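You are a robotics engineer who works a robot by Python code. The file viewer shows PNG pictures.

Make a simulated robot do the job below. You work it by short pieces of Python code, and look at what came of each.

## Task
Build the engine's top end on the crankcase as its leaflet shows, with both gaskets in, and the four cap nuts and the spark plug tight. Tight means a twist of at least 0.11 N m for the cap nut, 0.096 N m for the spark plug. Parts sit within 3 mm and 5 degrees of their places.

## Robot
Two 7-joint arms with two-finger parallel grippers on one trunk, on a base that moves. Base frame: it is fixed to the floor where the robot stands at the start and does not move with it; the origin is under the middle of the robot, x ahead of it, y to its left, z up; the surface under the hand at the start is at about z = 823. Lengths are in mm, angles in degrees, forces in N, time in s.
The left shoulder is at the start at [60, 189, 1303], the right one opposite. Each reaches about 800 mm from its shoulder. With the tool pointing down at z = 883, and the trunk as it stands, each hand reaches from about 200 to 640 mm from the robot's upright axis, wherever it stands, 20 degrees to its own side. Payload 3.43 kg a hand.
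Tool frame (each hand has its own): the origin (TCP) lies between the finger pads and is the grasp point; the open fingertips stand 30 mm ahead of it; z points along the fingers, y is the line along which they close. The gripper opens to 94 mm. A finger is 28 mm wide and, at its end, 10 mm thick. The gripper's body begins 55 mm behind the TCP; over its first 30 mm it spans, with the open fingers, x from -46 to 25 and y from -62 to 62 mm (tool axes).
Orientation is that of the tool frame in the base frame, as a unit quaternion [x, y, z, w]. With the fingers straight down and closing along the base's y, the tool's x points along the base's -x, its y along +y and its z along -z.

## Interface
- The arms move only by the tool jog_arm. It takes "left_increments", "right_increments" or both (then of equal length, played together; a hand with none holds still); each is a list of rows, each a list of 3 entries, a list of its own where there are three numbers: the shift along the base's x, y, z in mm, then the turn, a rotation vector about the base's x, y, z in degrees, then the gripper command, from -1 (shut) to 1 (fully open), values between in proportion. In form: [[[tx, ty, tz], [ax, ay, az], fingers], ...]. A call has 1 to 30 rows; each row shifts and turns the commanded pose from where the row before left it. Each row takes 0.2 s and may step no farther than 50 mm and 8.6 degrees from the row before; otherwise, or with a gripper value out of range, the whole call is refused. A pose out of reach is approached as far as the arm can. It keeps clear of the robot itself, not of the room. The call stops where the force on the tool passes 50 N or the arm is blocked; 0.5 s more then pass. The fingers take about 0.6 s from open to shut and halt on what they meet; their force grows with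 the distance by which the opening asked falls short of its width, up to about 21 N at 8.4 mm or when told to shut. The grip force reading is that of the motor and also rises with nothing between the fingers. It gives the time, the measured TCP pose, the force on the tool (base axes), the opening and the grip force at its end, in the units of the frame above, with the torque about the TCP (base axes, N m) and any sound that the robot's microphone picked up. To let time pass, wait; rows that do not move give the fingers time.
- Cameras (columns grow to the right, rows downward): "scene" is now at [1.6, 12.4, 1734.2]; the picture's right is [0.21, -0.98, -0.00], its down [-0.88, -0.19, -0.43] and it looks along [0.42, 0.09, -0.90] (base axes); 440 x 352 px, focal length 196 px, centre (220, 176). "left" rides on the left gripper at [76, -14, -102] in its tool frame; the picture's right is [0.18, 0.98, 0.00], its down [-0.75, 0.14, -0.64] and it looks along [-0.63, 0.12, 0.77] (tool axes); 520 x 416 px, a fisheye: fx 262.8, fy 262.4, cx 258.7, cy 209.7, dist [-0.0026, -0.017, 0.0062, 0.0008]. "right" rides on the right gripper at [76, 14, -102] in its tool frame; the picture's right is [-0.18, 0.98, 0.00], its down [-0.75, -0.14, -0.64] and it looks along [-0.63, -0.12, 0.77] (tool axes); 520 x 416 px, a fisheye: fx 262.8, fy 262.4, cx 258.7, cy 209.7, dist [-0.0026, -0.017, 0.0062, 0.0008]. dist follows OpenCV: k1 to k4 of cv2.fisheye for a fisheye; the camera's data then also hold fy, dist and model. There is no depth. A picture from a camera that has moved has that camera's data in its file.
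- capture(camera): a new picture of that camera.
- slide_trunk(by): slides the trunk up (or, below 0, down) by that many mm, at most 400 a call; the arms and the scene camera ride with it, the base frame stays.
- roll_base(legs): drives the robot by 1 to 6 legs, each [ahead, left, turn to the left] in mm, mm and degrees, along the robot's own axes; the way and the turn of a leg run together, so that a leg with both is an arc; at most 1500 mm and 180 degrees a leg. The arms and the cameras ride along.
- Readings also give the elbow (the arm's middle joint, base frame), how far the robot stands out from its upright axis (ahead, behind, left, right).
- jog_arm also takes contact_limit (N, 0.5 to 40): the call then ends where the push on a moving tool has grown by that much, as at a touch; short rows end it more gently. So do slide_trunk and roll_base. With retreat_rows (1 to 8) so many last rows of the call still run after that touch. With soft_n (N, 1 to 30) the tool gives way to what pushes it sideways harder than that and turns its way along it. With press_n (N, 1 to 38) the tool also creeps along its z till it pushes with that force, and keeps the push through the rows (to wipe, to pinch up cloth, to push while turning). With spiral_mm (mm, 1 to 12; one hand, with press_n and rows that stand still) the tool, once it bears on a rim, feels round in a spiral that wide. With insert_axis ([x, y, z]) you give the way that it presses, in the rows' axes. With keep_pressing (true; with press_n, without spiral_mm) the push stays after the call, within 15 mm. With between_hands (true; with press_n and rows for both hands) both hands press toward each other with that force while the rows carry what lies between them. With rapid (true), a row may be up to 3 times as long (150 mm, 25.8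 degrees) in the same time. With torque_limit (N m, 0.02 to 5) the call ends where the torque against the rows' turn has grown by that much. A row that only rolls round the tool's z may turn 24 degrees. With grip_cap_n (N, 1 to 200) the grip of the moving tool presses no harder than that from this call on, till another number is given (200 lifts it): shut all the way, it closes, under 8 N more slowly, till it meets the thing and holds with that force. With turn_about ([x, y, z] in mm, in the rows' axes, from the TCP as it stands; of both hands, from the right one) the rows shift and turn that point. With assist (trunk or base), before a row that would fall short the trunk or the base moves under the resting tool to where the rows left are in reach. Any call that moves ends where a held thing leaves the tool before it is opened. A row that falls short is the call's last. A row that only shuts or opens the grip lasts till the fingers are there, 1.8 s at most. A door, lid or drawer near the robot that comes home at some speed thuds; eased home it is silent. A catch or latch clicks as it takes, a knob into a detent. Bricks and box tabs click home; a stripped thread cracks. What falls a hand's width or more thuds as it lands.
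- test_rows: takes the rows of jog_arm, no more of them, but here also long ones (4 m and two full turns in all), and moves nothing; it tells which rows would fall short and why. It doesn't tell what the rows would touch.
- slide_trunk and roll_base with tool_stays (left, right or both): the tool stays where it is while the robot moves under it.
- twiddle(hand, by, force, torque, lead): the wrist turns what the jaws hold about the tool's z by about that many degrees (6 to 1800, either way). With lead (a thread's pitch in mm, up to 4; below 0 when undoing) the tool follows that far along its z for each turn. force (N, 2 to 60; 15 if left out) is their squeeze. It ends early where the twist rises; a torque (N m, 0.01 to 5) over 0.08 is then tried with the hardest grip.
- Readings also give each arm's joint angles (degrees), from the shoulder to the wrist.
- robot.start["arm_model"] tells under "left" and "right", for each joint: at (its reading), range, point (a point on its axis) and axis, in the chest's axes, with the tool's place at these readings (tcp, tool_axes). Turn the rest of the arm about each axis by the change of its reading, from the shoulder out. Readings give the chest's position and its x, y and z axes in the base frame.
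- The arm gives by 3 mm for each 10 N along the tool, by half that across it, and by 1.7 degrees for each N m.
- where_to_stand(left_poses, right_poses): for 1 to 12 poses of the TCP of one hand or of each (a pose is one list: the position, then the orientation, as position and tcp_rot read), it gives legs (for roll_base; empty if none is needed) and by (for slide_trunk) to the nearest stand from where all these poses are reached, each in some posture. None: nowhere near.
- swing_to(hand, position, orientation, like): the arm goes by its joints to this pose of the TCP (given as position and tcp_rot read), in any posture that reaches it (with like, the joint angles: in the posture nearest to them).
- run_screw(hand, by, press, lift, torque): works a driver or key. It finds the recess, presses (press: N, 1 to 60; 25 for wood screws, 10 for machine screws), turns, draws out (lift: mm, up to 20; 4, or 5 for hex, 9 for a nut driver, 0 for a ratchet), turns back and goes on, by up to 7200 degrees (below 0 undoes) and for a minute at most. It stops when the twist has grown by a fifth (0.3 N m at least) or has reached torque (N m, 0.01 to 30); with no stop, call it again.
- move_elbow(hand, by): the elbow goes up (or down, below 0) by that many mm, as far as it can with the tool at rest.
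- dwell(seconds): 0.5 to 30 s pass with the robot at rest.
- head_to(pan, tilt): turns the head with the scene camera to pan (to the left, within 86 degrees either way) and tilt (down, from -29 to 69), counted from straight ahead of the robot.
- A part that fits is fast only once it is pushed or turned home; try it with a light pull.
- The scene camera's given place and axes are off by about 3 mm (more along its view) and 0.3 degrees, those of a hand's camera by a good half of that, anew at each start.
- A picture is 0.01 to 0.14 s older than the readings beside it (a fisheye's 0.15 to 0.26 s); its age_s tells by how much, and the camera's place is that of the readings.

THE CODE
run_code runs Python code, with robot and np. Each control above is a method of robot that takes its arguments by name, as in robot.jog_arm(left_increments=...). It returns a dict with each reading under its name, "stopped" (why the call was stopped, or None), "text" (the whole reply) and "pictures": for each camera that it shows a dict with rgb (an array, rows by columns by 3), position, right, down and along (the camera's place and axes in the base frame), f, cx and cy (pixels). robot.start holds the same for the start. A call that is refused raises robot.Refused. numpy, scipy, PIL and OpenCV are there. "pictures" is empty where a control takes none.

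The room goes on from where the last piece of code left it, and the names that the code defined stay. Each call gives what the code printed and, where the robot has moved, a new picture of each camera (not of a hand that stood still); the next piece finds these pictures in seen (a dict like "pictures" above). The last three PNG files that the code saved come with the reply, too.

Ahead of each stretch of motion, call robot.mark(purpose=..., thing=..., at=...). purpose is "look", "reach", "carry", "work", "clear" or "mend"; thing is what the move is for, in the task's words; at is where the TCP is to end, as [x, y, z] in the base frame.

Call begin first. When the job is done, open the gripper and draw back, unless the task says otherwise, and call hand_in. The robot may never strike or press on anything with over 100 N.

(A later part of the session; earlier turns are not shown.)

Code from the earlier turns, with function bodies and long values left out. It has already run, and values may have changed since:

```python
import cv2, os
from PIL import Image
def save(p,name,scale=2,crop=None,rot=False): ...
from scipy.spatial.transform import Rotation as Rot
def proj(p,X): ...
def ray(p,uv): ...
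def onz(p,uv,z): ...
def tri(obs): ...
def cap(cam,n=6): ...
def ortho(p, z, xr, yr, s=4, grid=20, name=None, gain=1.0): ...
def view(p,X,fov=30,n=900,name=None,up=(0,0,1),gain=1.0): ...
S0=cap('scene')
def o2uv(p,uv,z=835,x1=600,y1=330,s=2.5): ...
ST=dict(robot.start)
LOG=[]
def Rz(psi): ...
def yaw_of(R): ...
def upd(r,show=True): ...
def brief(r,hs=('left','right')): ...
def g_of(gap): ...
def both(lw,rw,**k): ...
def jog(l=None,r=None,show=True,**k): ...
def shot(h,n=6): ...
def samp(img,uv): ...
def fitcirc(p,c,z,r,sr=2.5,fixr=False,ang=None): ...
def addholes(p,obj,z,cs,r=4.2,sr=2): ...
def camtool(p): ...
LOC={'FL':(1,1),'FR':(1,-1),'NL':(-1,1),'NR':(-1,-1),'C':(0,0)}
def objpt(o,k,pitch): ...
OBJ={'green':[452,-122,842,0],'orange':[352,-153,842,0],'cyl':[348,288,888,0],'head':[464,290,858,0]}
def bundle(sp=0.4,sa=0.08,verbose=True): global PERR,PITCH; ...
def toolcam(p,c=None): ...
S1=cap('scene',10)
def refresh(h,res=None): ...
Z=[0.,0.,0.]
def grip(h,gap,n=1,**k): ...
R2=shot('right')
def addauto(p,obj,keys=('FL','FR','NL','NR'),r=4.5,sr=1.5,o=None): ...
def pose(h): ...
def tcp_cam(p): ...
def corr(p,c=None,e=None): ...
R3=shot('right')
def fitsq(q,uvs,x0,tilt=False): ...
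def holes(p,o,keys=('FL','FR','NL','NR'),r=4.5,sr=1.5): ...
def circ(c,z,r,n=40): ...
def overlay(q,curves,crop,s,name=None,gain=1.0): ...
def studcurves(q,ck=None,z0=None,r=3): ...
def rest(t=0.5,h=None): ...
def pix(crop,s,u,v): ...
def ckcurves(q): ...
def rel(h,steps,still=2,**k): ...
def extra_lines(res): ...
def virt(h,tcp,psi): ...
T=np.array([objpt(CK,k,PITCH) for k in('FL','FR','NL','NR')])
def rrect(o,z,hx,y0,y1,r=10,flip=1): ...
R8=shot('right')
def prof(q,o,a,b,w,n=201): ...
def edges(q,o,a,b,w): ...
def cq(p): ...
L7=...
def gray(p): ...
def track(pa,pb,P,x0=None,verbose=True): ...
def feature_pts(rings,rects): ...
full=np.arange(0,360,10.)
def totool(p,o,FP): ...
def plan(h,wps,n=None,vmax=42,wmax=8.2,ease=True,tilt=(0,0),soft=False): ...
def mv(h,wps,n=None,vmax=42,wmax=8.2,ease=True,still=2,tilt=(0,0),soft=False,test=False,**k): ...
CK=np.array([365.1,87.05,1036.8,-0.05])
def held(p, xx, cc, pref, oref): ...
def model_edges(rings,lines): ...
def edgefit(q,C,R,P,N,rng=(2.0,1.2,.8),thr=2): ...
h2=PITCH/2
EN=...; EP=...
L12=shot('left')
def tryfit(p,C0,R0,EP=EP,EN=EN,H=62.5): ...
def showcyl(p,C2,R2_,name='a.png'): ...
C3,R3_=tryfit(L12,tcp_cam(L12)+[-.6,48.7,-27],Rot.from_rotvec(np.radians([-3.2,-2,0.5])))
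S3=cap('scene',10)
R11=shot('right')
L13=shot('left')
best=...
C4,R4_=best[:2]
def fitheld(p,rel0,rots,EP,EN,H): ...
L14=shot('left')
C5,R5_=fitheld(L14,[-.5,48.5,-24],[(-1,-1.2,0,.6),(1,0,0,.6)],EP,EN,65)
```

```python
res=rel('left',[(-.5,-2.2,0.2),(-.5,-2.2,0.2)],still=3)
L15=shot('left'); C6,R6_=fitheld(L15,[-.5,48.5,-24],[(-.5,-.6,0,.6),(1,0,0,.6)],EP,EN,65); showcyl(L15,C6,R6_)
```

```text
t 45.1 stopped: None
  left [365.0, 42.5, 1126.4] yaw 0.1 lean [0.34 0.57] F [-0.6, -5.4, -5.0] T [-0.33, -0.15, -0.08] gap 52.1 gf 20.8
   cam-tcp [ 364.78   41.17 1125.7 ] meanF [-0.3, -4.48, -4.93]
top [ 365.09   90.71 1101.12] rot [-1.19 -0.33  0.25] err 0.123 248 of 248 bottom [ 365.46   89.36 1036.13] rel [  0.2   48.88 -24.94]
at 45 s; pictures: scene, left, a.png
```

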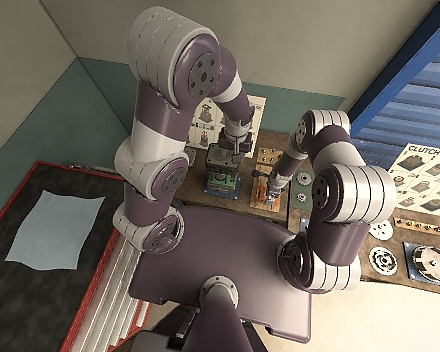

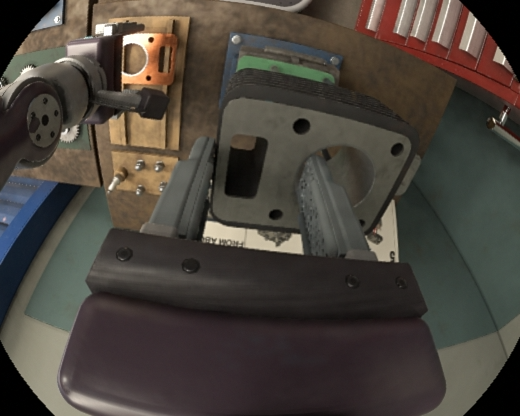

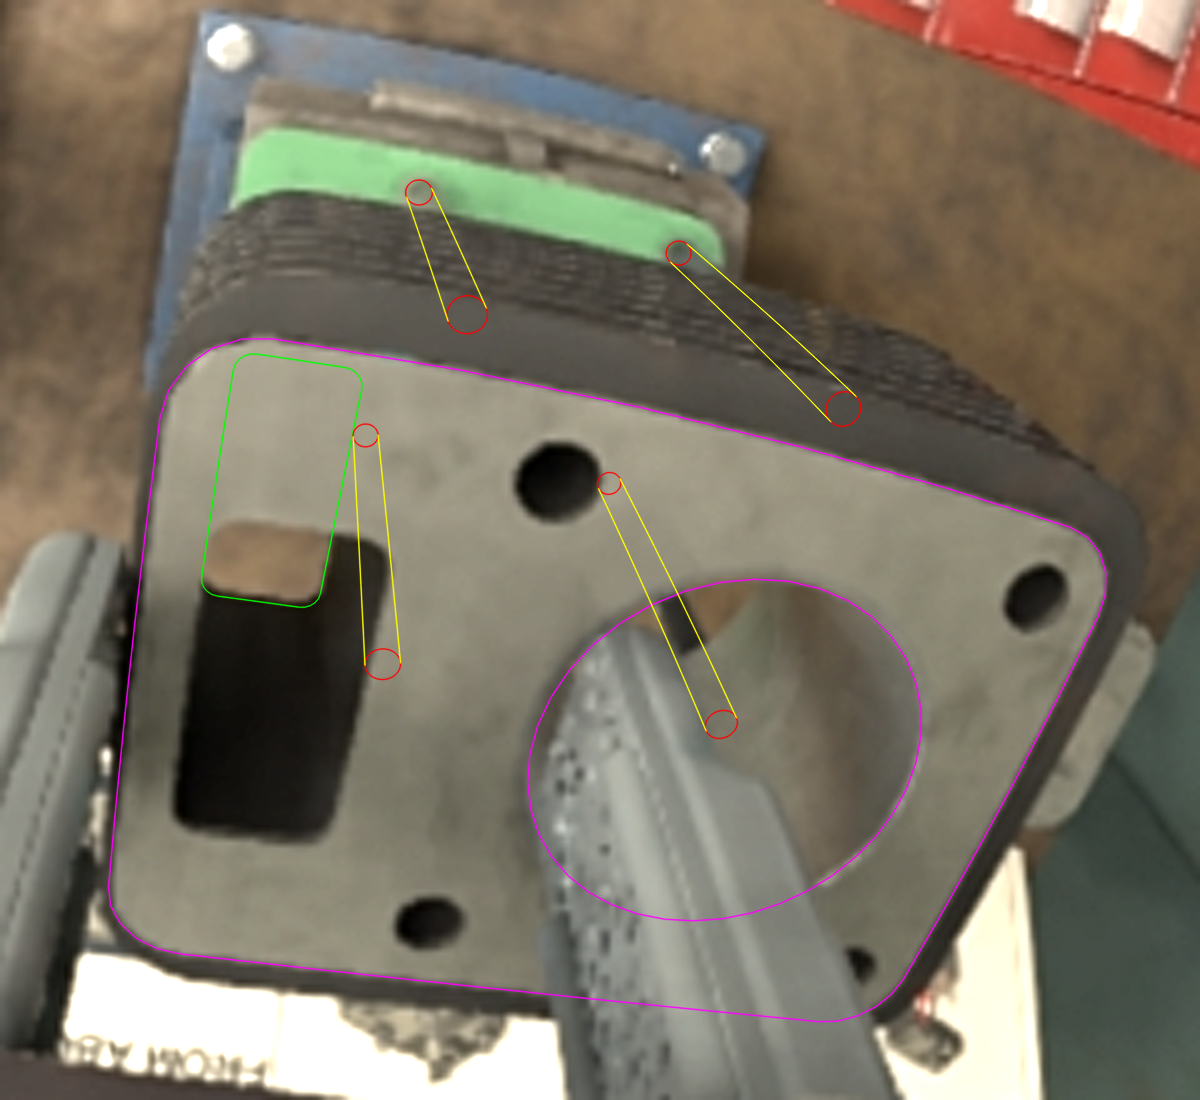

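```python
robot.mark(purpose='carry',thing='cylinder',at=[365,37.5,1077])
rows=[[[0.1,-1.8,0.],[.3,0,0],-1.],[[0.1,-1.8,-.5],[.3,0,0],-1.],[[0.1,-1.8,-1.5],[.3,0,0],-1.],[[0,0,-3.],Z,-1.]]+[[[0,0,-5.],Z,-1.]]*7+[[[0,0,-3.5],Z,-1.],[[0,0,-2.],Z,-1.],[[0,0,-1.],Z,-1.]]+[[Z,Z,-1.]]*2
res=jog(rows,None,show=False,contact_limit=15); brief(res,('left',)); print(res.get('left_mean force')); extra_lines(res)
L16=shot('left'); C7,R7_=fitheld(L16,[0,48.8,-25],[(0,-.3,0,0),(-1.5,-1.5,0,0)],EP,EN,65); showcyl(L16,C7,R7_)
```

```text
t 48.5 stopped: None
  left [364.3, 39.7, 1075.0] yaw 0.2 lean [-0.12  1.6 ] F [0.4, 2.7, -12.0] T [-0.25, 0.0, -0.09] gap 52.1 gf 21.1
[0.18, 1.95, -11.8]
top [ 364.75   87.57 1051.55] rot [-0.25 -0.01  0.23] err 0.126 248 of 248 bottom [364.76  87.29 986.55] rel [  0.33  48.94 -23.94]
at 49 s; pictures: scene, left, a.png
```

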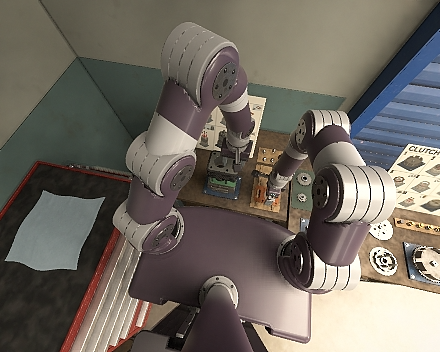

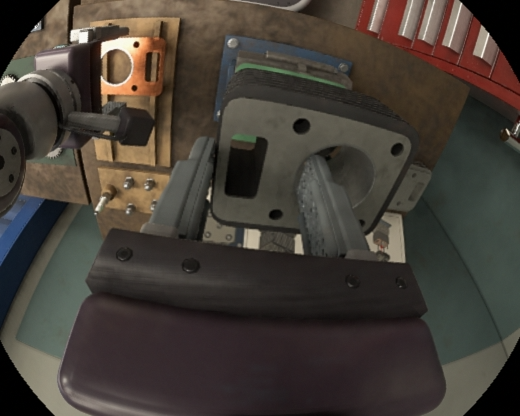

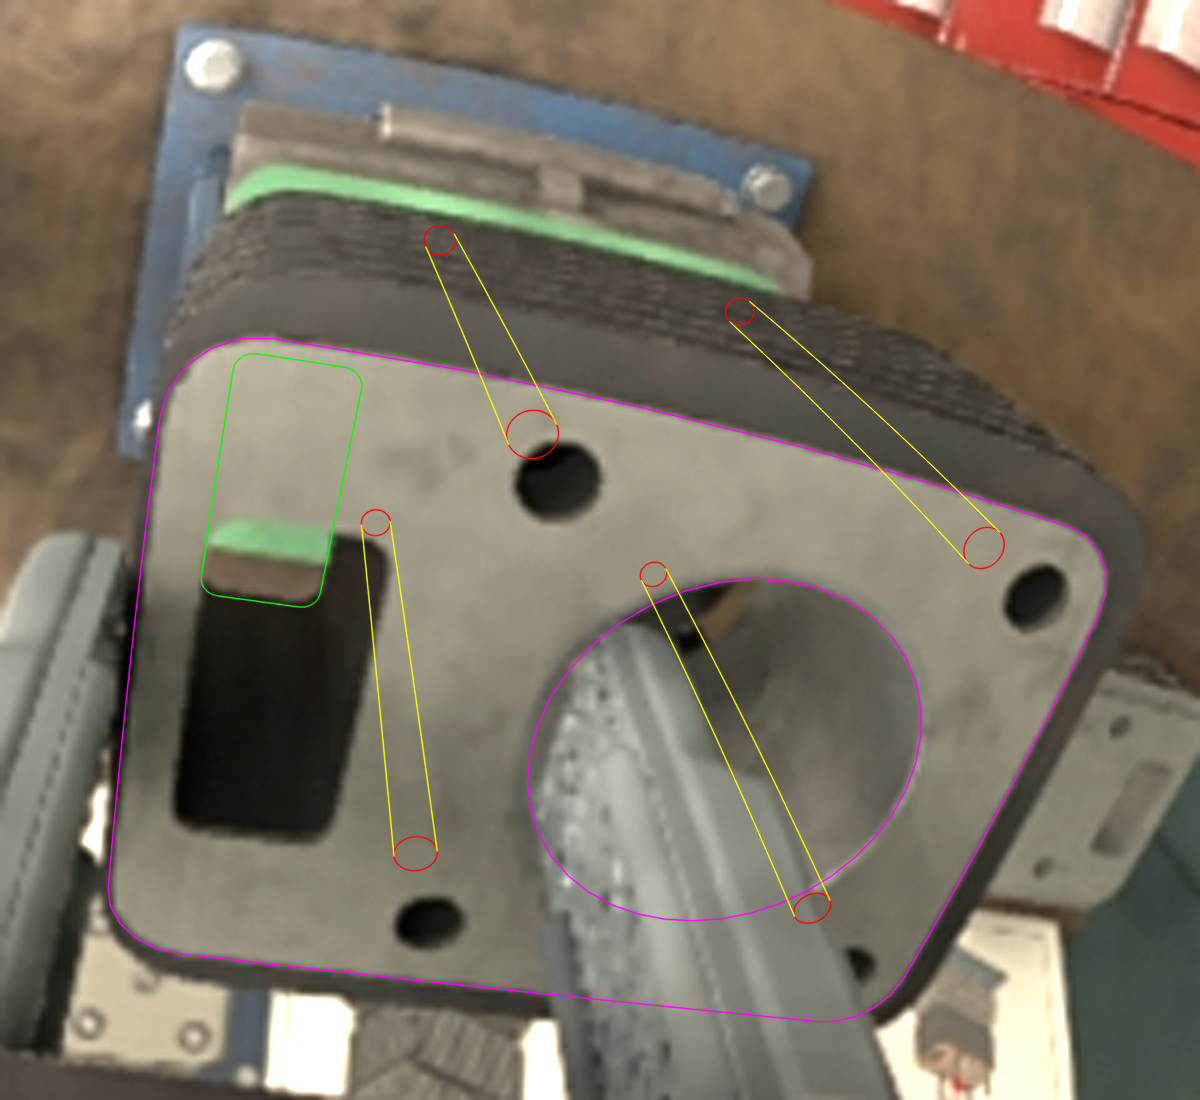

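```python
robot.mark(purpose='carry',thing='cylinder',at=[365,39.5,1015])
res=rel('left',[(0,0,-2),(0,0,-3),(0,0,-3),(0,0,-3),(0,0,-4)]+[(0,0,-5)]*8+[(0,0,-4),(0,0,-3),(0,0,-2)],still=2,contact_limit=20)
if res['stopped']: rest(.5,'left')
L17=shot('left'); C8,R8_=fitheld(L17,[0,48.8,-24],[(0,-.3,0,0),(-1.5,-1.5,0,0)],EP,EN,65); showcyl(L17,C8,R8_)
```

```text
t 52.3 stopped: None
  left [363.7, 38.4, 1015.7] yaw 0.2 lean [-0.   1.6] F [1.5, -1.1, -2.2] T [-0.58, 0.04, -0.15] gap 51.5 gf 21.1
   cam-tcp [ 364.44   37.05 1015.24] meanF [2.61, 0.93, -1.48]
top [364.24  86.81 991.3 ] rot [ 0.11 -0.24  0.36] err 0.146 218 of 248 bottom [364.51  86.94 926.3 ] rel [  0.18  49.08 -24.17]
at 52 s; pictures: scene, left, a.png
```

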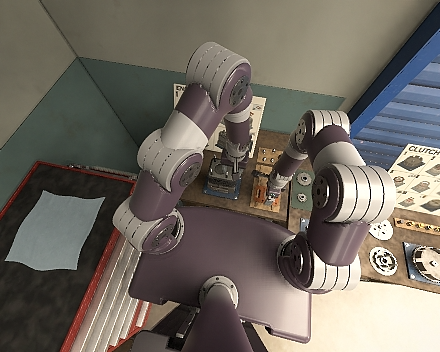

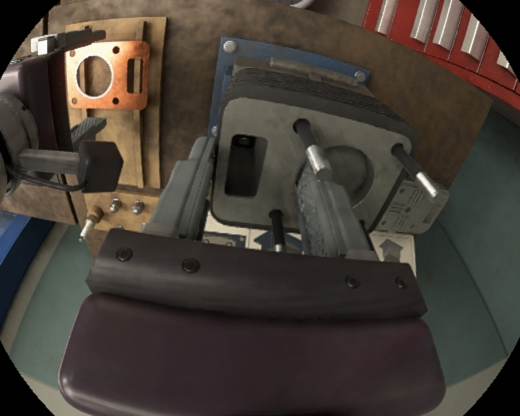

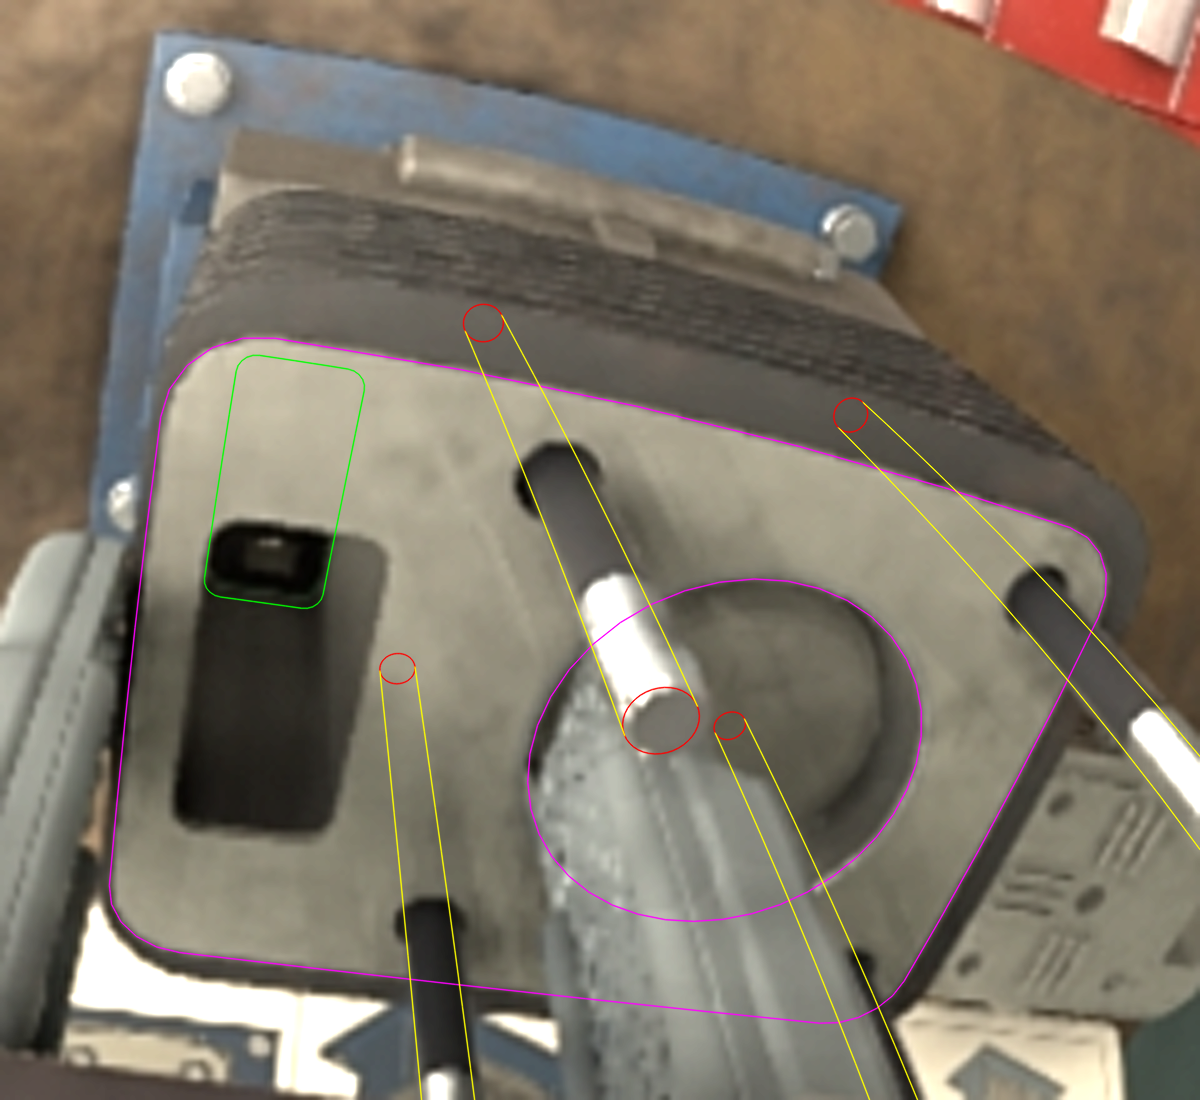

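```python
robot.mark(purpose='clear',thing='cylinder',at=[364,38,1016])
rel('left',[(0,0,0,0,g_of(62))],still=2)
L18=shot('left'); C9,R9_=fitheld(L18,[0,48.8,-24],[(0,0,0,0)],EP,EN,65)
R12=shot('right'); uvO=holes(R12,OBJ['orange'],sr=2.5); xo,e=fitsq(corr(R12),uvO,OBJ['orange']); print(xo,e,xo[:3]-tcp_cam(R12))
# room corner and leaflet
d=ray(S0,[80,63]); print('corner azimuth y at x=670:',S0['position'][1]+d[1]/d[0]*(670-S0['position'][0]))
v1=view(S1,[580,150,930],32,1100)
for nm,uv in(('BL',(138,620)),('BR',(876,762))): print(nm,onz(v1,uv,822).round(0))
for nm,uv,y in(('TL',(160,88),385),('TR',(991,222),-30)):
    d=ray(v1,uv); print(nm,[(z,onz(v1,uv,z).round(0).tolist()) for z in(1020,1060,1100)])
# finger profile on the plane x=+14 of the tool
t=toolcam(L7); s=8; ys=np.arange(-60,60,1/s); zs=np.arange(-60,35,1/s); Y,ZZ=np.meshgrid(ys,zs)
uv=proj(t,np.stack([np.full_like(Y,13.),Y,ZZ],-1)).astype(np.float32); im=cv2.remap(np.clip(L7['rgb']*1.6,0,255).astype(np.uint8),uv[...,0],uv[...,1],cv2.INTER_CUBIC)
for y in range(-60,60,5):
    for z in range(-60,35,5): cv2.circle(im,(int((y+60)*s),int((z+60)*s)),1,(0,255,255),-1)
    if y%10==0: cv2.putText(im,str(y),(int((y+60)*s)-8,12),0,.4,(255,255,0),1)
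for z in range(-50,35,10): cv2.putText(im,str(z),(2,int((z+60)*s)+4),0,.4,(255,255,0),1)
Image.fromarray(im).save('a.png')
```

```text
t 53.9 stopped: None
  left [363.3, 38.2, 1015.6] yaw 0.3 lean [-0.01  1.72] F [0.6, 0.0, 0.2] T [0.02, 0.02, 0.02] gap 61.6 gf 0.0
   cam-tcp [ 364.01   37.01 1015.17] meanF [0.07, 0.23, -1.56]
top [364.09  87.04 991.74] rot [ 0.01 -0.03  0.36] err 0.148 220 of 248 bottom [364.12  87.05 926.74] rel [  0.44  49.43 -23.65]
FL [ 383.91 -122.95    4.5 ] | FR [ 383.58 -184.42    4.55] | NL [ 322.42 -122.57    4.54] | NR [ 322.05 -184.17    4.45] | 
[ 3.52898149e+02 -1.54164146e+02  8.36177503e+02 -3.15649605e-01] 0.060892082443103845 [  0.36601222 -13.70888363 -50.41535204]
corner azimuth y at x=670: 786.4830085895838
BL [554. 387. 822.]
BR [558. -38. 822.]
TL [(1020, [779.0, 422.0, 1020.0]), (1060, [736.0, 400.0, 1060.0]), (1100, [692.0, 377.0, 1100.0])]
TR [(1020, [779.0, -43.0, 1020.0]), (1060, [736.0, -40.0, 1060.0]), (1100, [692.0, -36.0, 1100.0])]
at 54 s; pictures: scene, left, a.png
```

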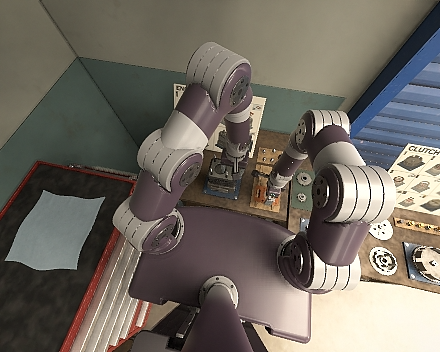

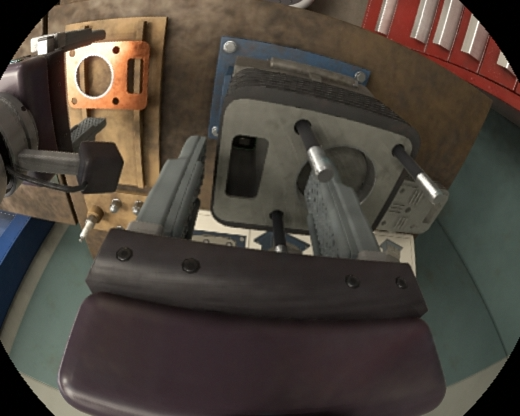

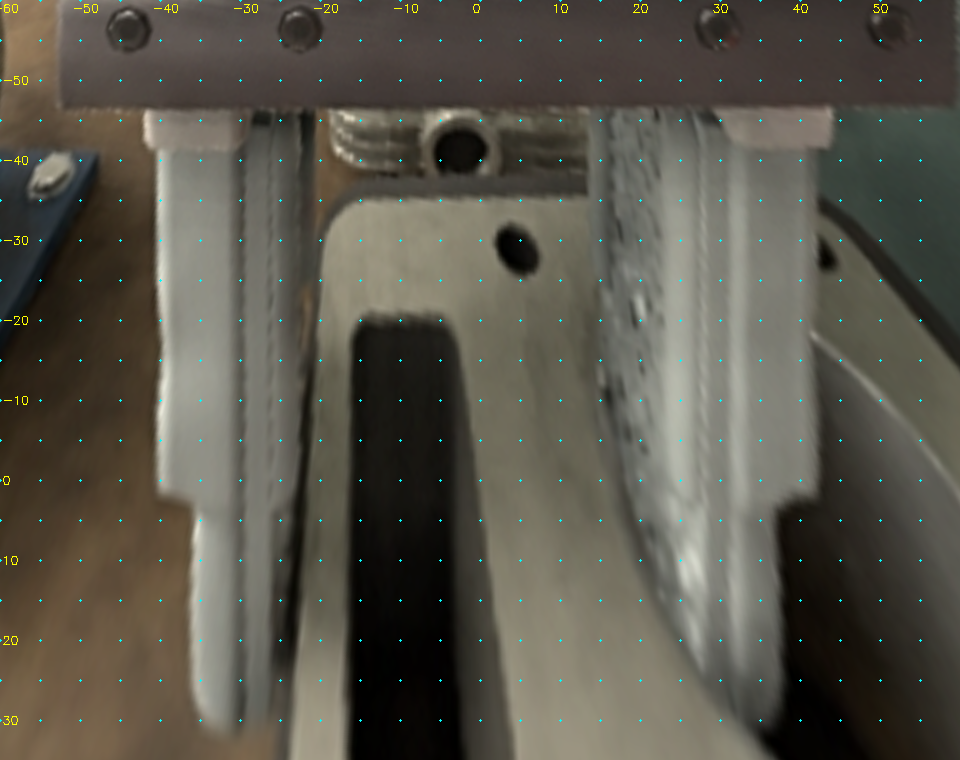

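```python
oh=OBJ['head'].copy(); th=objpt(oh,'C',PITCH)+Rot.from_euler('z',oh[3],degrees=True).apply([0,69.8,0]); print(th)
pr=pose('right')[0]
l,r=both([([364.3,38,1040],0.3,None),([365,110,1056],0.3,None),([380,215,1040],0.4,g_of(45)),([450,340,955],0.5,g_of(20)),([th[0],th[1],899],oh[3],g_of(15))],[(pr+[0.4,0,-25.7],-90.3,None)],vmax=40)
l+=[[Z,Z,l[-1][2]]]*2; r+=[[Z,Z,r[-1][2]]]*2
t=robot.test_rows(left_increments=l,right_increments=r)['text']; print(len(l),t)
if 'every row' in t:
    robot.mark(purpose='reach',thing='head gasket',at=[float(v) for v in pr+[0.4,0,-25.7]])
    jog(l,r)
    R13=shot('right'); uvO=holes(R13,xo,sr=2.5); xo,e=fitsq(corr(R13),uvO,xo); print(xo,e,xo[:3]-tcp_cam(R13))
    L19=shot('left'); ortho(corr(L19),854.5,(405,535),(230,400),6,10,'a.png',gain=1.3)
```

```text
[469.15675858 364.27468007 854.5529805 ]
15 every row is in reach
t 57.5 stopped: None
  left [470.8, 364.4, 898.4] yaw 0.6 lean [ 0.   -0.46] F [-0.7, -0.1, -0.3] T [-0.02, -0.01, 0.02] gap 15.0 gf 0.0
  right [352.0, -139.4, 861.1] yaw -90.4 lean [0.08 0.08] F [0.3, 0.4, -0.3] T [-0.02, -0.04, 0.03] gap 90.3 gf 0.0
FL [ 384.07 -123.34    4.61] | FR [ 383.77 -185.63    4.69] | NL [ 321.77 -123.13    4.59] | NR [ 321.38 -185.37    4.56] | 
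[ 3.52831131e+02 -1.53881852e+02  8.36866783e+02 -2.69033338e-01] 0.11529074921139681 [ -0.27287996 -14.40414404 -25.16956097]
at 58 s; pictures: scene, right, left, a.png
```

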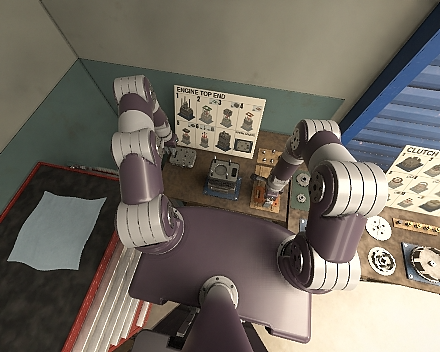

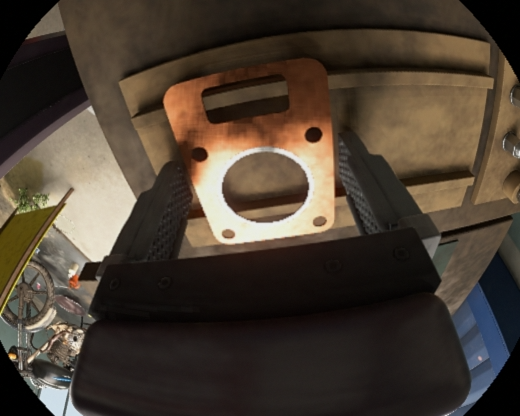

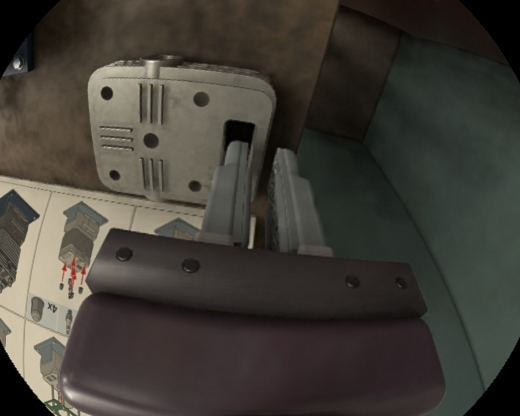

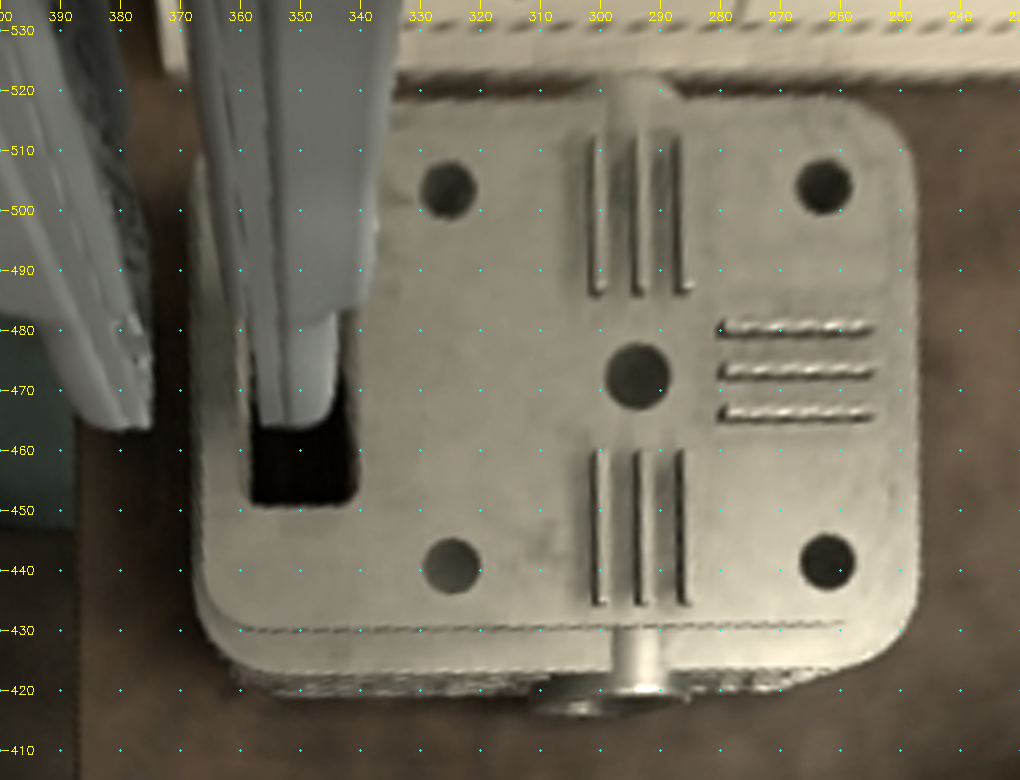

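```python
grip('right',None,grip_cap_n=10)
R14=shot('right'); uvO=holes(R14,xo,sr=2.5); xo,e=fitsq(corr(R14),uvO,xo); offO=xo[:3]-tcp_cam(R14); print(xo,e,offO)
if 78<ST['right_finger_gap']<84:
    yw=yaw_of(R14['R'])-xo[3]+180; tg=[364.9+offO[0],86.9+offO[1],1037+10-offO[2]]; print(yw,tg)
    robot.mark(purpose='carry',thing='head gasket',at=[float(v) for v in tg])
    mv('right',[([354,-139,905],-84,None),([358,-128,1020],-30,None),([362,-60,1085],30,None),([364,40,1086],80,None),(tg,yw,None)],vmax=32,test=True)
    R15=shot('right'); q=corr(R15)
    o15=np.r_[tcp_cam(R15)+offO*[-1,-1,1],0]
    opp={'FL':'NR','FR':'NL','NL':'FR','NR':'FL'}; uvO2={opp[k]:v for k,v in uvO.items()}
    xg,e=fitsq(q,uvO2,o15); print(xg,e)
    overlay(q,studcurves(q,z0=991.5)+[(circ(objpt(xg,k,PITCH),xg[2],4.6),(255,0,255)) for k in uvO2]+[(circ(CK,991.5,25.3),(0,255,255))],(170,50,350,260),5,'a.png',1.4)
```

```text
t 58.7 stopped: None
  right [352.0, -139.1, 861.0] yaw -90.4 lean [-0.08  0.08] F [-0.2, -0.3, 1.4] T [-0.01, -0.06, -0.02] gap 81.4 gf 10.1
FL [ 382.77 -123.48    4.6 ] | FR [ 382.27 -185.43    4.66] | NL [ 321.32 -123.      4.43] | NR [ 320.48 -184.97    4.59] | 
[ 3.51664422e+02 -1.54539297e+02  8.36355351e+02 -5.25663150e-01] 0.2745647533708677 [ -0.24534559 -15.31208448 -25.10115951]
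90.12069043603717 [np.float64(364.65465441221176), np.float64(71.5879155175356), np.float64(1072.101159510874)]
t 64.4 stopped: None
  right [365.4, 71.9, 1073.9] yaw 90.1 lean [-0.32  0.32] F [0.4, -0.4, 0.0] T [0.0, -0.02, 0.02] gap 81.4 gf 10.2
   cam-tcp [ 365.32   71.49 1073.15] rows 28 meanF [0.07, -0.01, -0.65]
[ 3.65266241e+02  8.68167245e+01  1.04840227e+03 -2.02244097e-01] 0.40935654376835373
at 64 s; pictures: scene, right, a.png
```

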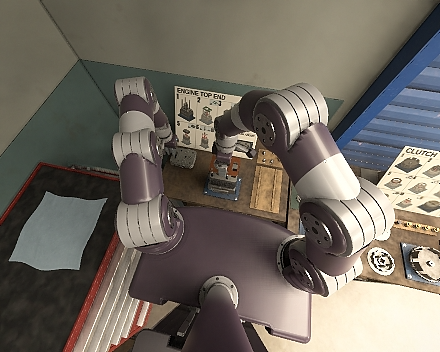

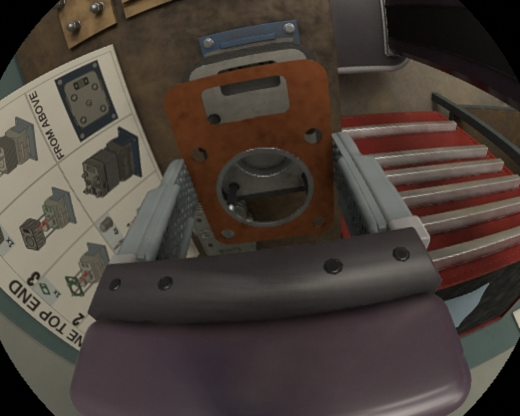

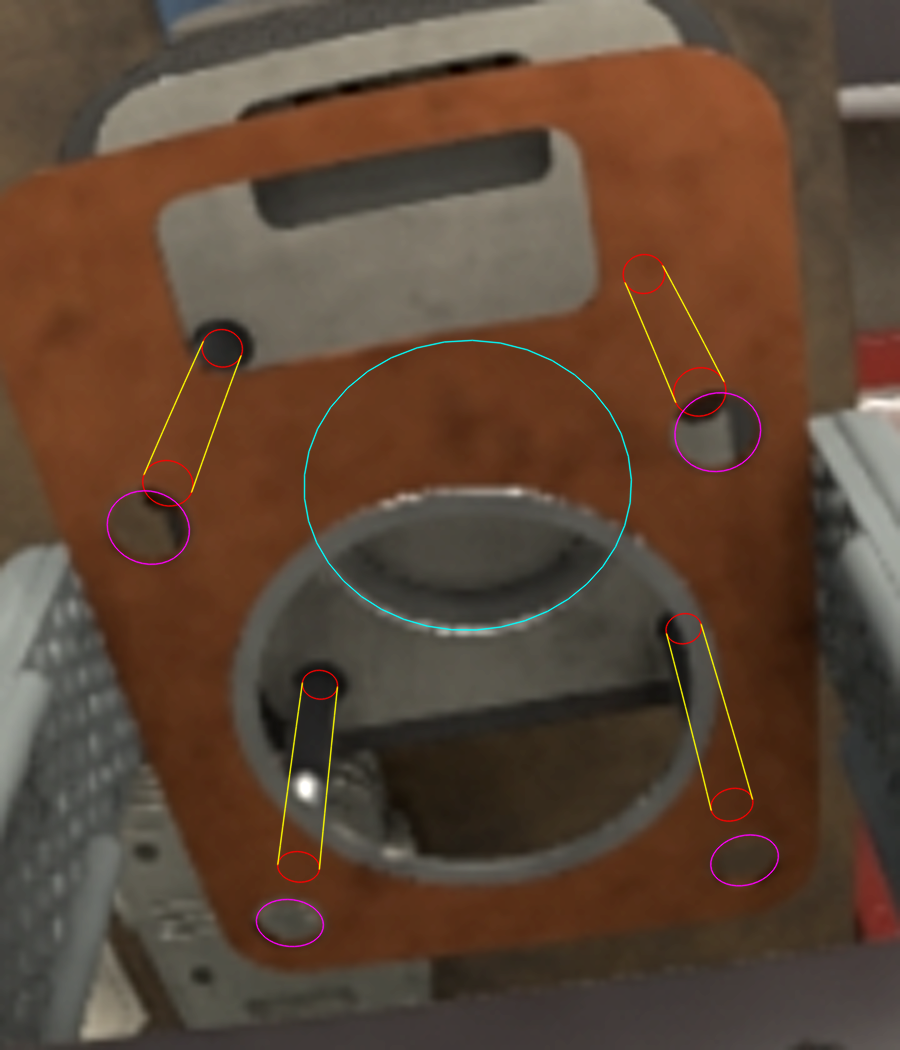

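```python
robot.mark(purpose='carry',thing='head gasket',at=[365,72,1023])
res=rel('right',[(-.1,.2,-4),(0,0,-4),(0,0,-4),(0,0,-4)]+[(0,0,-5)]*6+[(0,0,-3),(0,0,-1.8)],still=2,contact_limit=3)
if res['stopped']: rest(.5,'right')
R16=shot('right'); save(R16,'a.png',3,(80,20,440,290))
```

```text
t 67.4 stopped: None
  right [365.3, 71.2, 1022.0] yaw 90.0 lean [-0.32  0.32] F [0.8, -0.1, -0.6] T [0.0, 0.01, -0.01] gap 81.4 gf 10.5
   cam-tcp [ 365.52   70.68 1022.45] meanF [0.53, 0.27, -0.47]
at 67 s; pictures: scene, right, a.png
```

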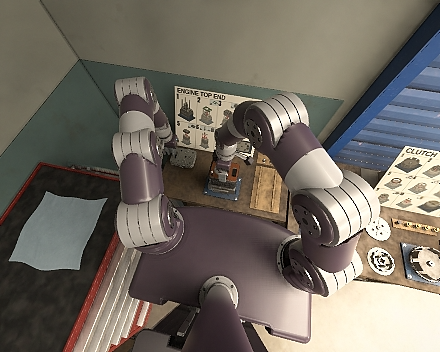

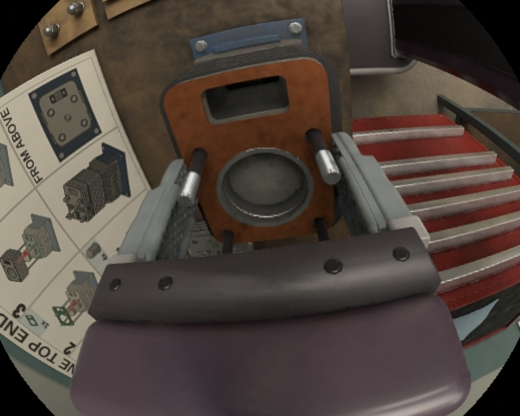

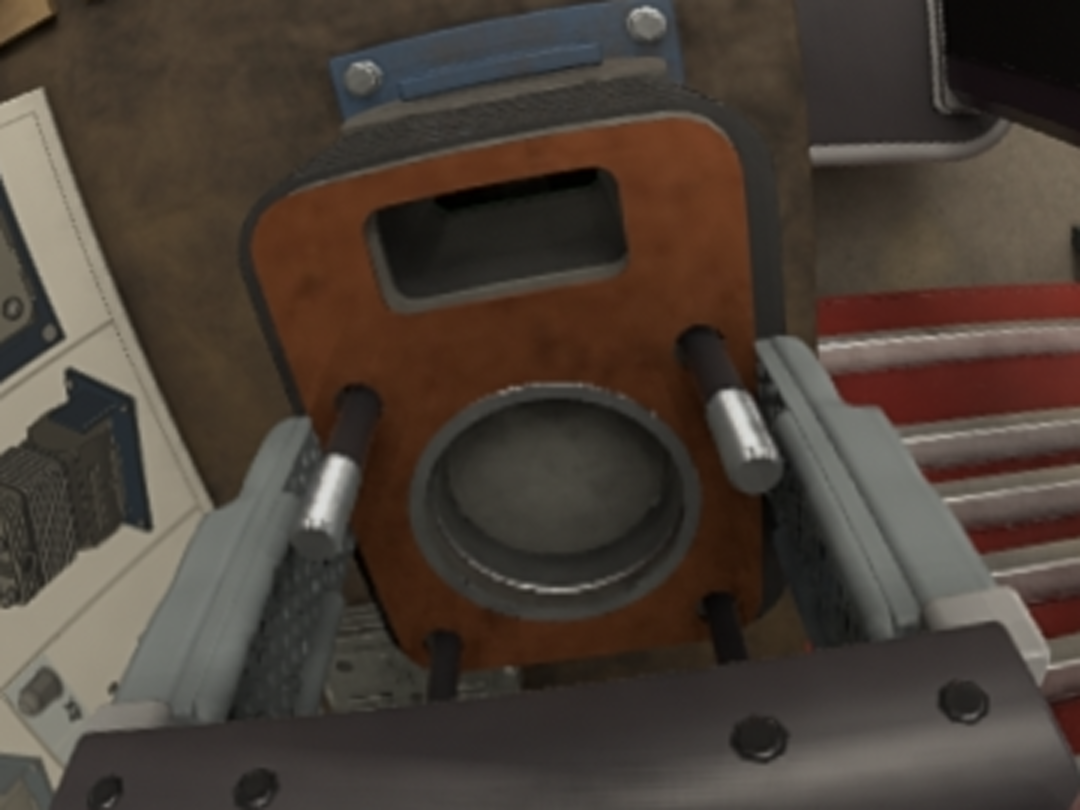

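```python
robot.mark(purpose='clear',thing='head gasket',at=[365,71,1022])
rel('right',[(0,0,0,0,g_of(90))],still=2)
R17=shot('right'); ortho(corr(R17),993,(305,425),(0,140),6,10,name='a.png',gain=1.3)
A=[ortho(corr(p),838,(515,625),(-215,-75),5,10,gain=g) for p,g in((R3,1.3),(R12,1.8),(R8,1.5),(R2,1.3))]
Image.fromarray(np.vstack([np.hstack(A[:2]),np.hstack(A[2:])])).save('b.png')
for p in(R3,R12,R8,R2): print(corr(p)['position'].round(1))
```

```text
t 68.4 stopped: None
  right [365.1, 71.4, 1022.2] yaw 90.0 lean [-0.41  0.24] F [-0.8, 0.1, 0.1] T [0.01, 0.01, 0.01] gap 90.4 gf 0.1
   cam-tcp [ 365.28   70.93 1022.63] meanF [-0.12, -0.02, -0.33]
[ 442.2 -207.9  963.1]
[366.3 -65.8 987.5]
[ 303.1 -130.8 1200.8]
[ 442.  -208.   976.5]
at 68 s; pictures: scene, right, a.png, b.png
```

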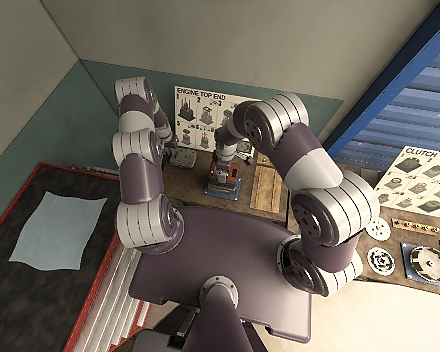

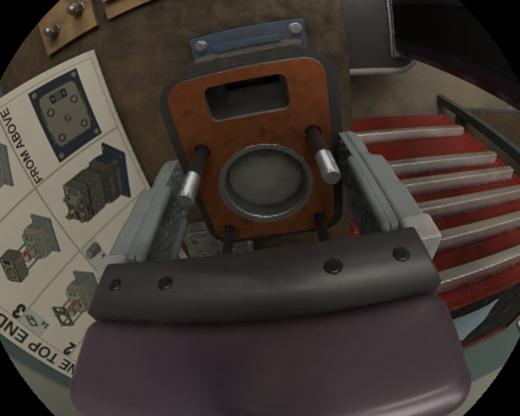

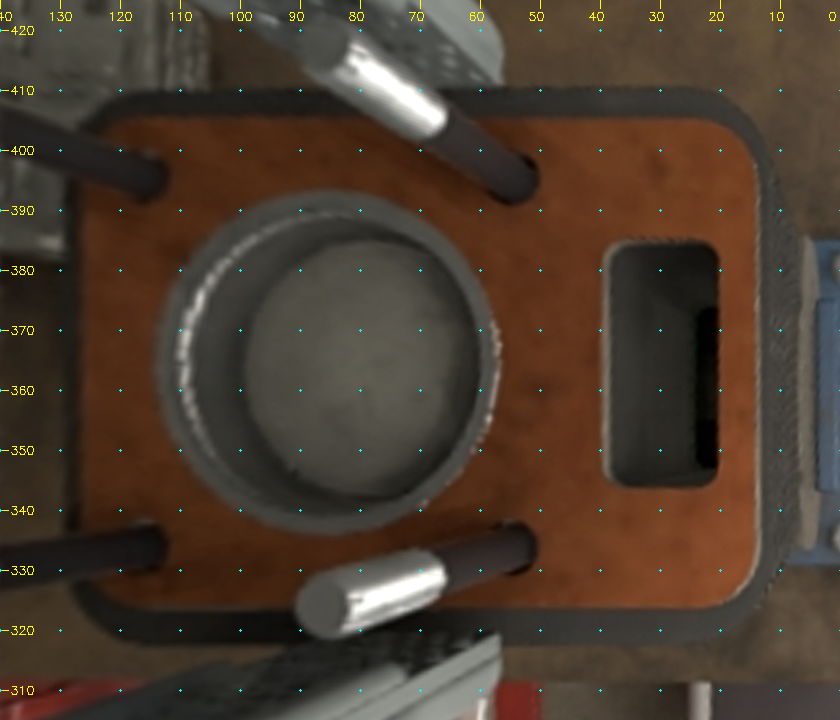

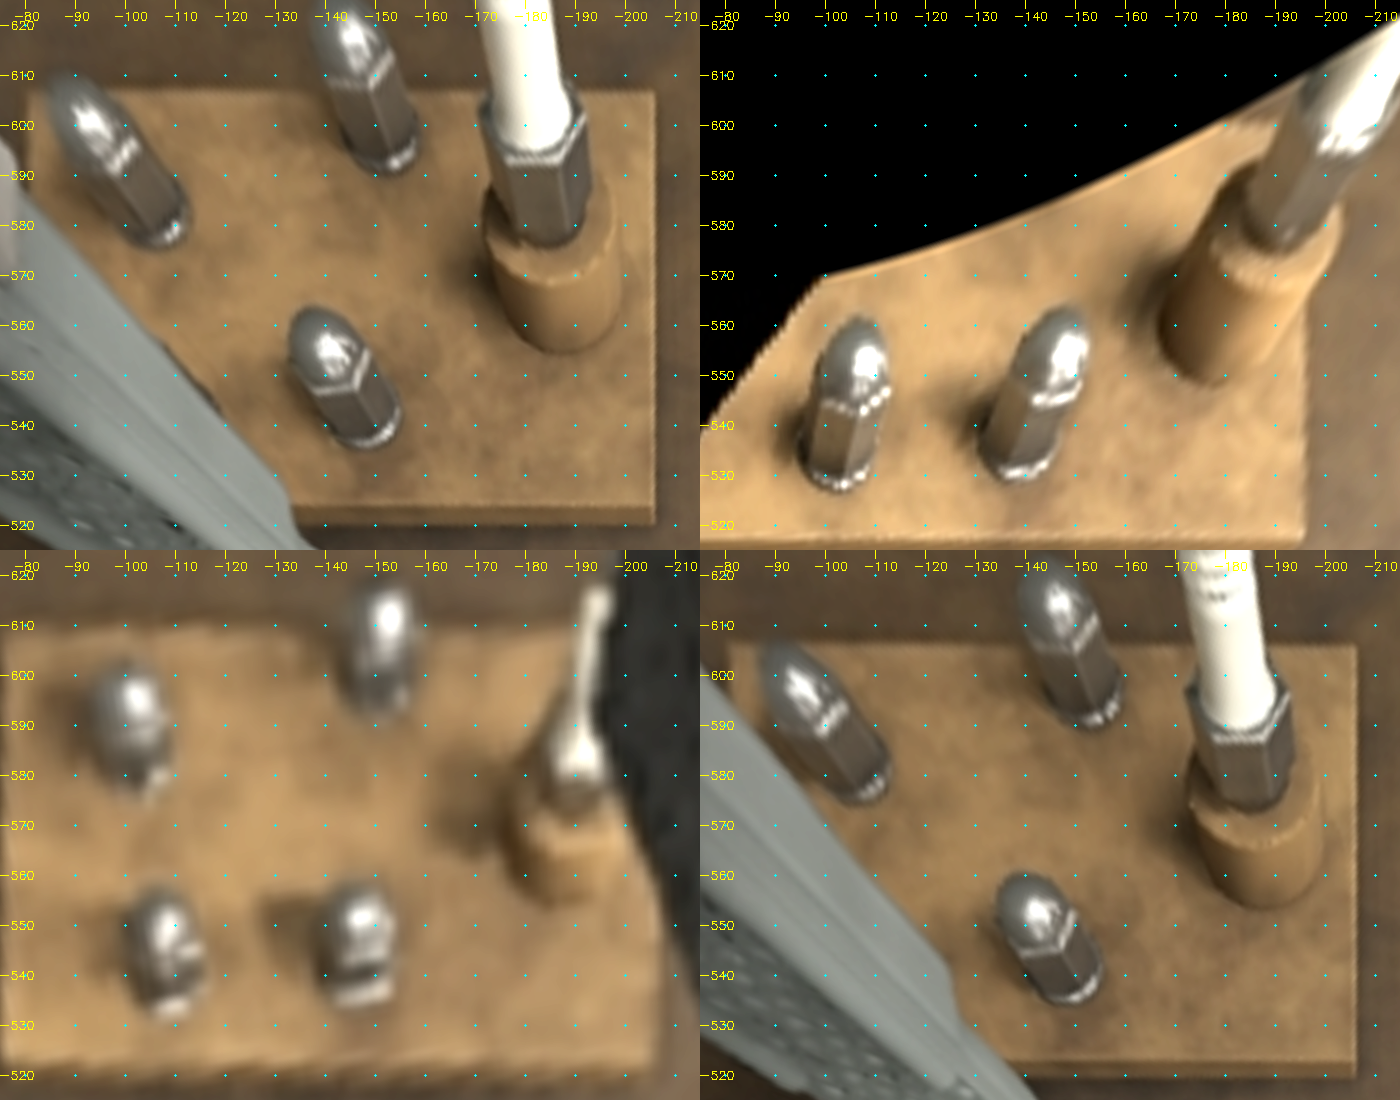

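```python
for tcp,psi in(([420,-160,1100],35),([420,-160,1120],30),([440,-160,1100],45),([410,-150,1120],30)):
    print(tcp,psi,proj(virt('right',tcp,psi),T).round(0).tolist(),proj(virt('right',tcp,psi),[[365,135,1080],[317,13,1080],[413,13,1080]]).round(0).tolist())
L20=shot('left')
# head model in its own frame (slot toward -y as on the engine); on the bench it is turned by 180
HP,HN=model_edges([((h2,-h2,0),4.5,full),((-h2,h2,0),4.5,full),((-h2,-h2,0),4.5,full),((h2,h2,0),4.5,full),((0,0,0),5.3,full)],[])
def fithead(p,C0,rots):
    best=None
    for dz,tx,ty,tz in rots:
        c=edgefit(corr(p),np.array(C0)+[0,0,dz],Rot.from_rotvec(np.radians([tx,ty,0]))*Rot.from_euler('z',tz,degrees=True),HP,HN,rng=(3,2,1.2,.8))
        if best is None or c[2]/c[3]**3<best[2]/best[3]**3: best=c
    C,R=best[:2]; zz=R.apply([0,0,1]); xx_=R.apply([1,0,0])
    print('head top',C.round(2),'tilt x,y',np.degrees([-zz[1],zz[0]]).round(2),'yaw',np.degrees(np.arctan2(xx_[1],xx_[0])).round(2),'err',round(best[2],3),best[3],'of',len(HP),'wall rel',(C+R.apply([0,-69.8,0])-tcp_cam(p)).round(2)); return C,R
Ch,Rh=fithead(L20,[471,293.7,854.5],[(0,0,0,180.5)]); print(tcp_cam(L20),L20['R'].as_quat())
ortho(toolcam(L20),30,(-30,40),(-40,40),10,5,'a.png',gain=1.3);
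```

```text
[420, -160, 1100] 35 [[477.0, 231.0], [456.0, 215.0], [510.0, 194.0], [493.0, 172.0]] [[516.0, 242.0], [517.0, 163.0], [446.0, 246.0]]
[420, -160, 1120] 30 [[481.0, 205.0], [457.0, 190.0], [509.0, 166.0], [488.0, 144.0]] [[520.0, 213.0], [507.0, 132.0], [446.0, 218.0]]
[440, -160, 1100] 45 [[463.0, 247.0], [447.0, 228.0], [498.0, 216.0], [487.0, 191.0]] [[500.0, 261.0], [515.0, 184.0], [438.0, 254.0]]
[410, -150, 1120] 30 [[473.0, 209.0], [447.0, 194.0], [502.0, 170.0], [479.0, 148.0]] [[513.0, 217.0], [497.0, 136.0], [433.0, 223.0]]
head top [470.85 295.87 855.26] tilt x,y [-0.19  0.15] yaw -179.47 err 0.122 180 of 180 wall rel [ -0.22   1.32 -43.72]
[470.41571638 364.34726954 898.74381092] [-0.00599984  0.999974   -0.0039999   0.        ]
at 68 s; pictures: a.png
```

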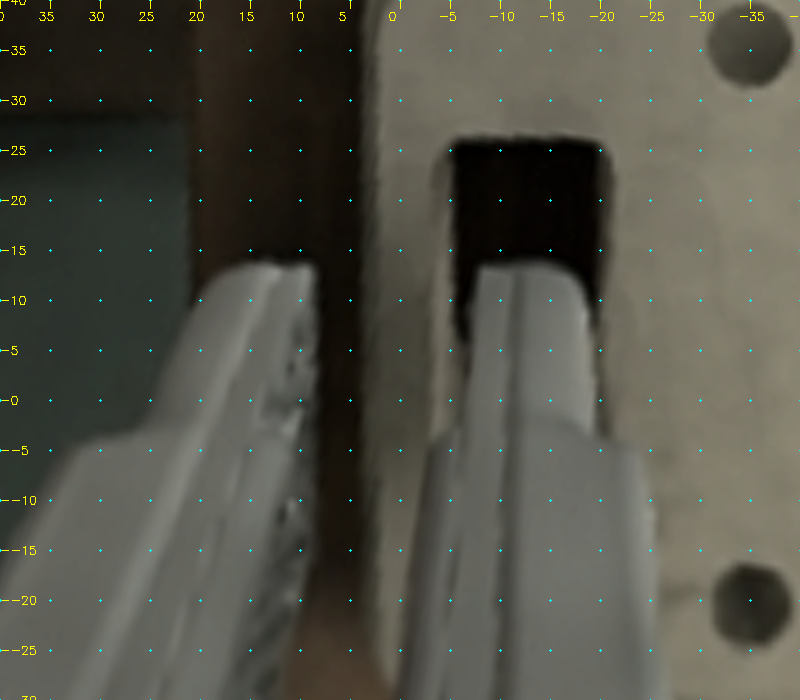

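```python
pl=pose('left')[0]
l,r=both([(pl+[-.2,1.3,-10],0.55,g_of(12))],[([365,64,1058],90,None),([375,-10,1105],80,g_of(80)),([415,-160,1120],30,g_of(26))],vmax=38)
l+=[[Z,Z,l[-1][2]]]*2; r+=[[Z,Z,r[-1][2]]]*2
t=robot.test_rows(left_increments=l,right_increments=r)['text']; print(len(l),t)
if 'every row' in t:
    robot.mark(purpose='reach',thing='cylinder head',at=[470,365.6,854])
    jog(l,r); print(ST['left_joint angles'])
    L21=shot('left'); Ch,Rh=fithead(L21,[471,295.5,855],[(0,0,0,180.5)])
    print('wall in tool',L21['R'].inv().apply(Ch+Rh.apply([0,-69.8,0])-tcp_cam(L21)).round(2))
    R18=shot('right'); q=corr(R18); overlay(q,studcurves(q,z0=993),(340,80,520,260),5,'a.png',1.5)
```

```text
15 every row is in reach
t 71.9 stopped: None
  left [468.8, 364.6, 884.9] yaw 0.6 lean [-0.12  0.23] F [0.6, 0.4, 0.0] T [-0.02, -0.01, 0.01] gap 12.4 gf 0.2
  right [414.6, -160.5, 1119.4] yaw 30.4 lean [-0.24 -0.42] F [-0.3, -0.2, 0.1] T [0.02, -0.04, 0.02] gap 30.3 gf 0.1
[23.2, 77.5, -0.4, 82.5, -0.5, 20.3, -22.1]
head top [469.58 294.95 854.26] tilt x,y [-0.13 -0.01] yaw -179.4 err 0.171 180 of 180 wall rel [ -0.23  -0.19 -31.5 ]
wall in tool [ 0.17 -0.31 31.5 ]
at 72 s; pictures: scene, right, left, a.png
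```

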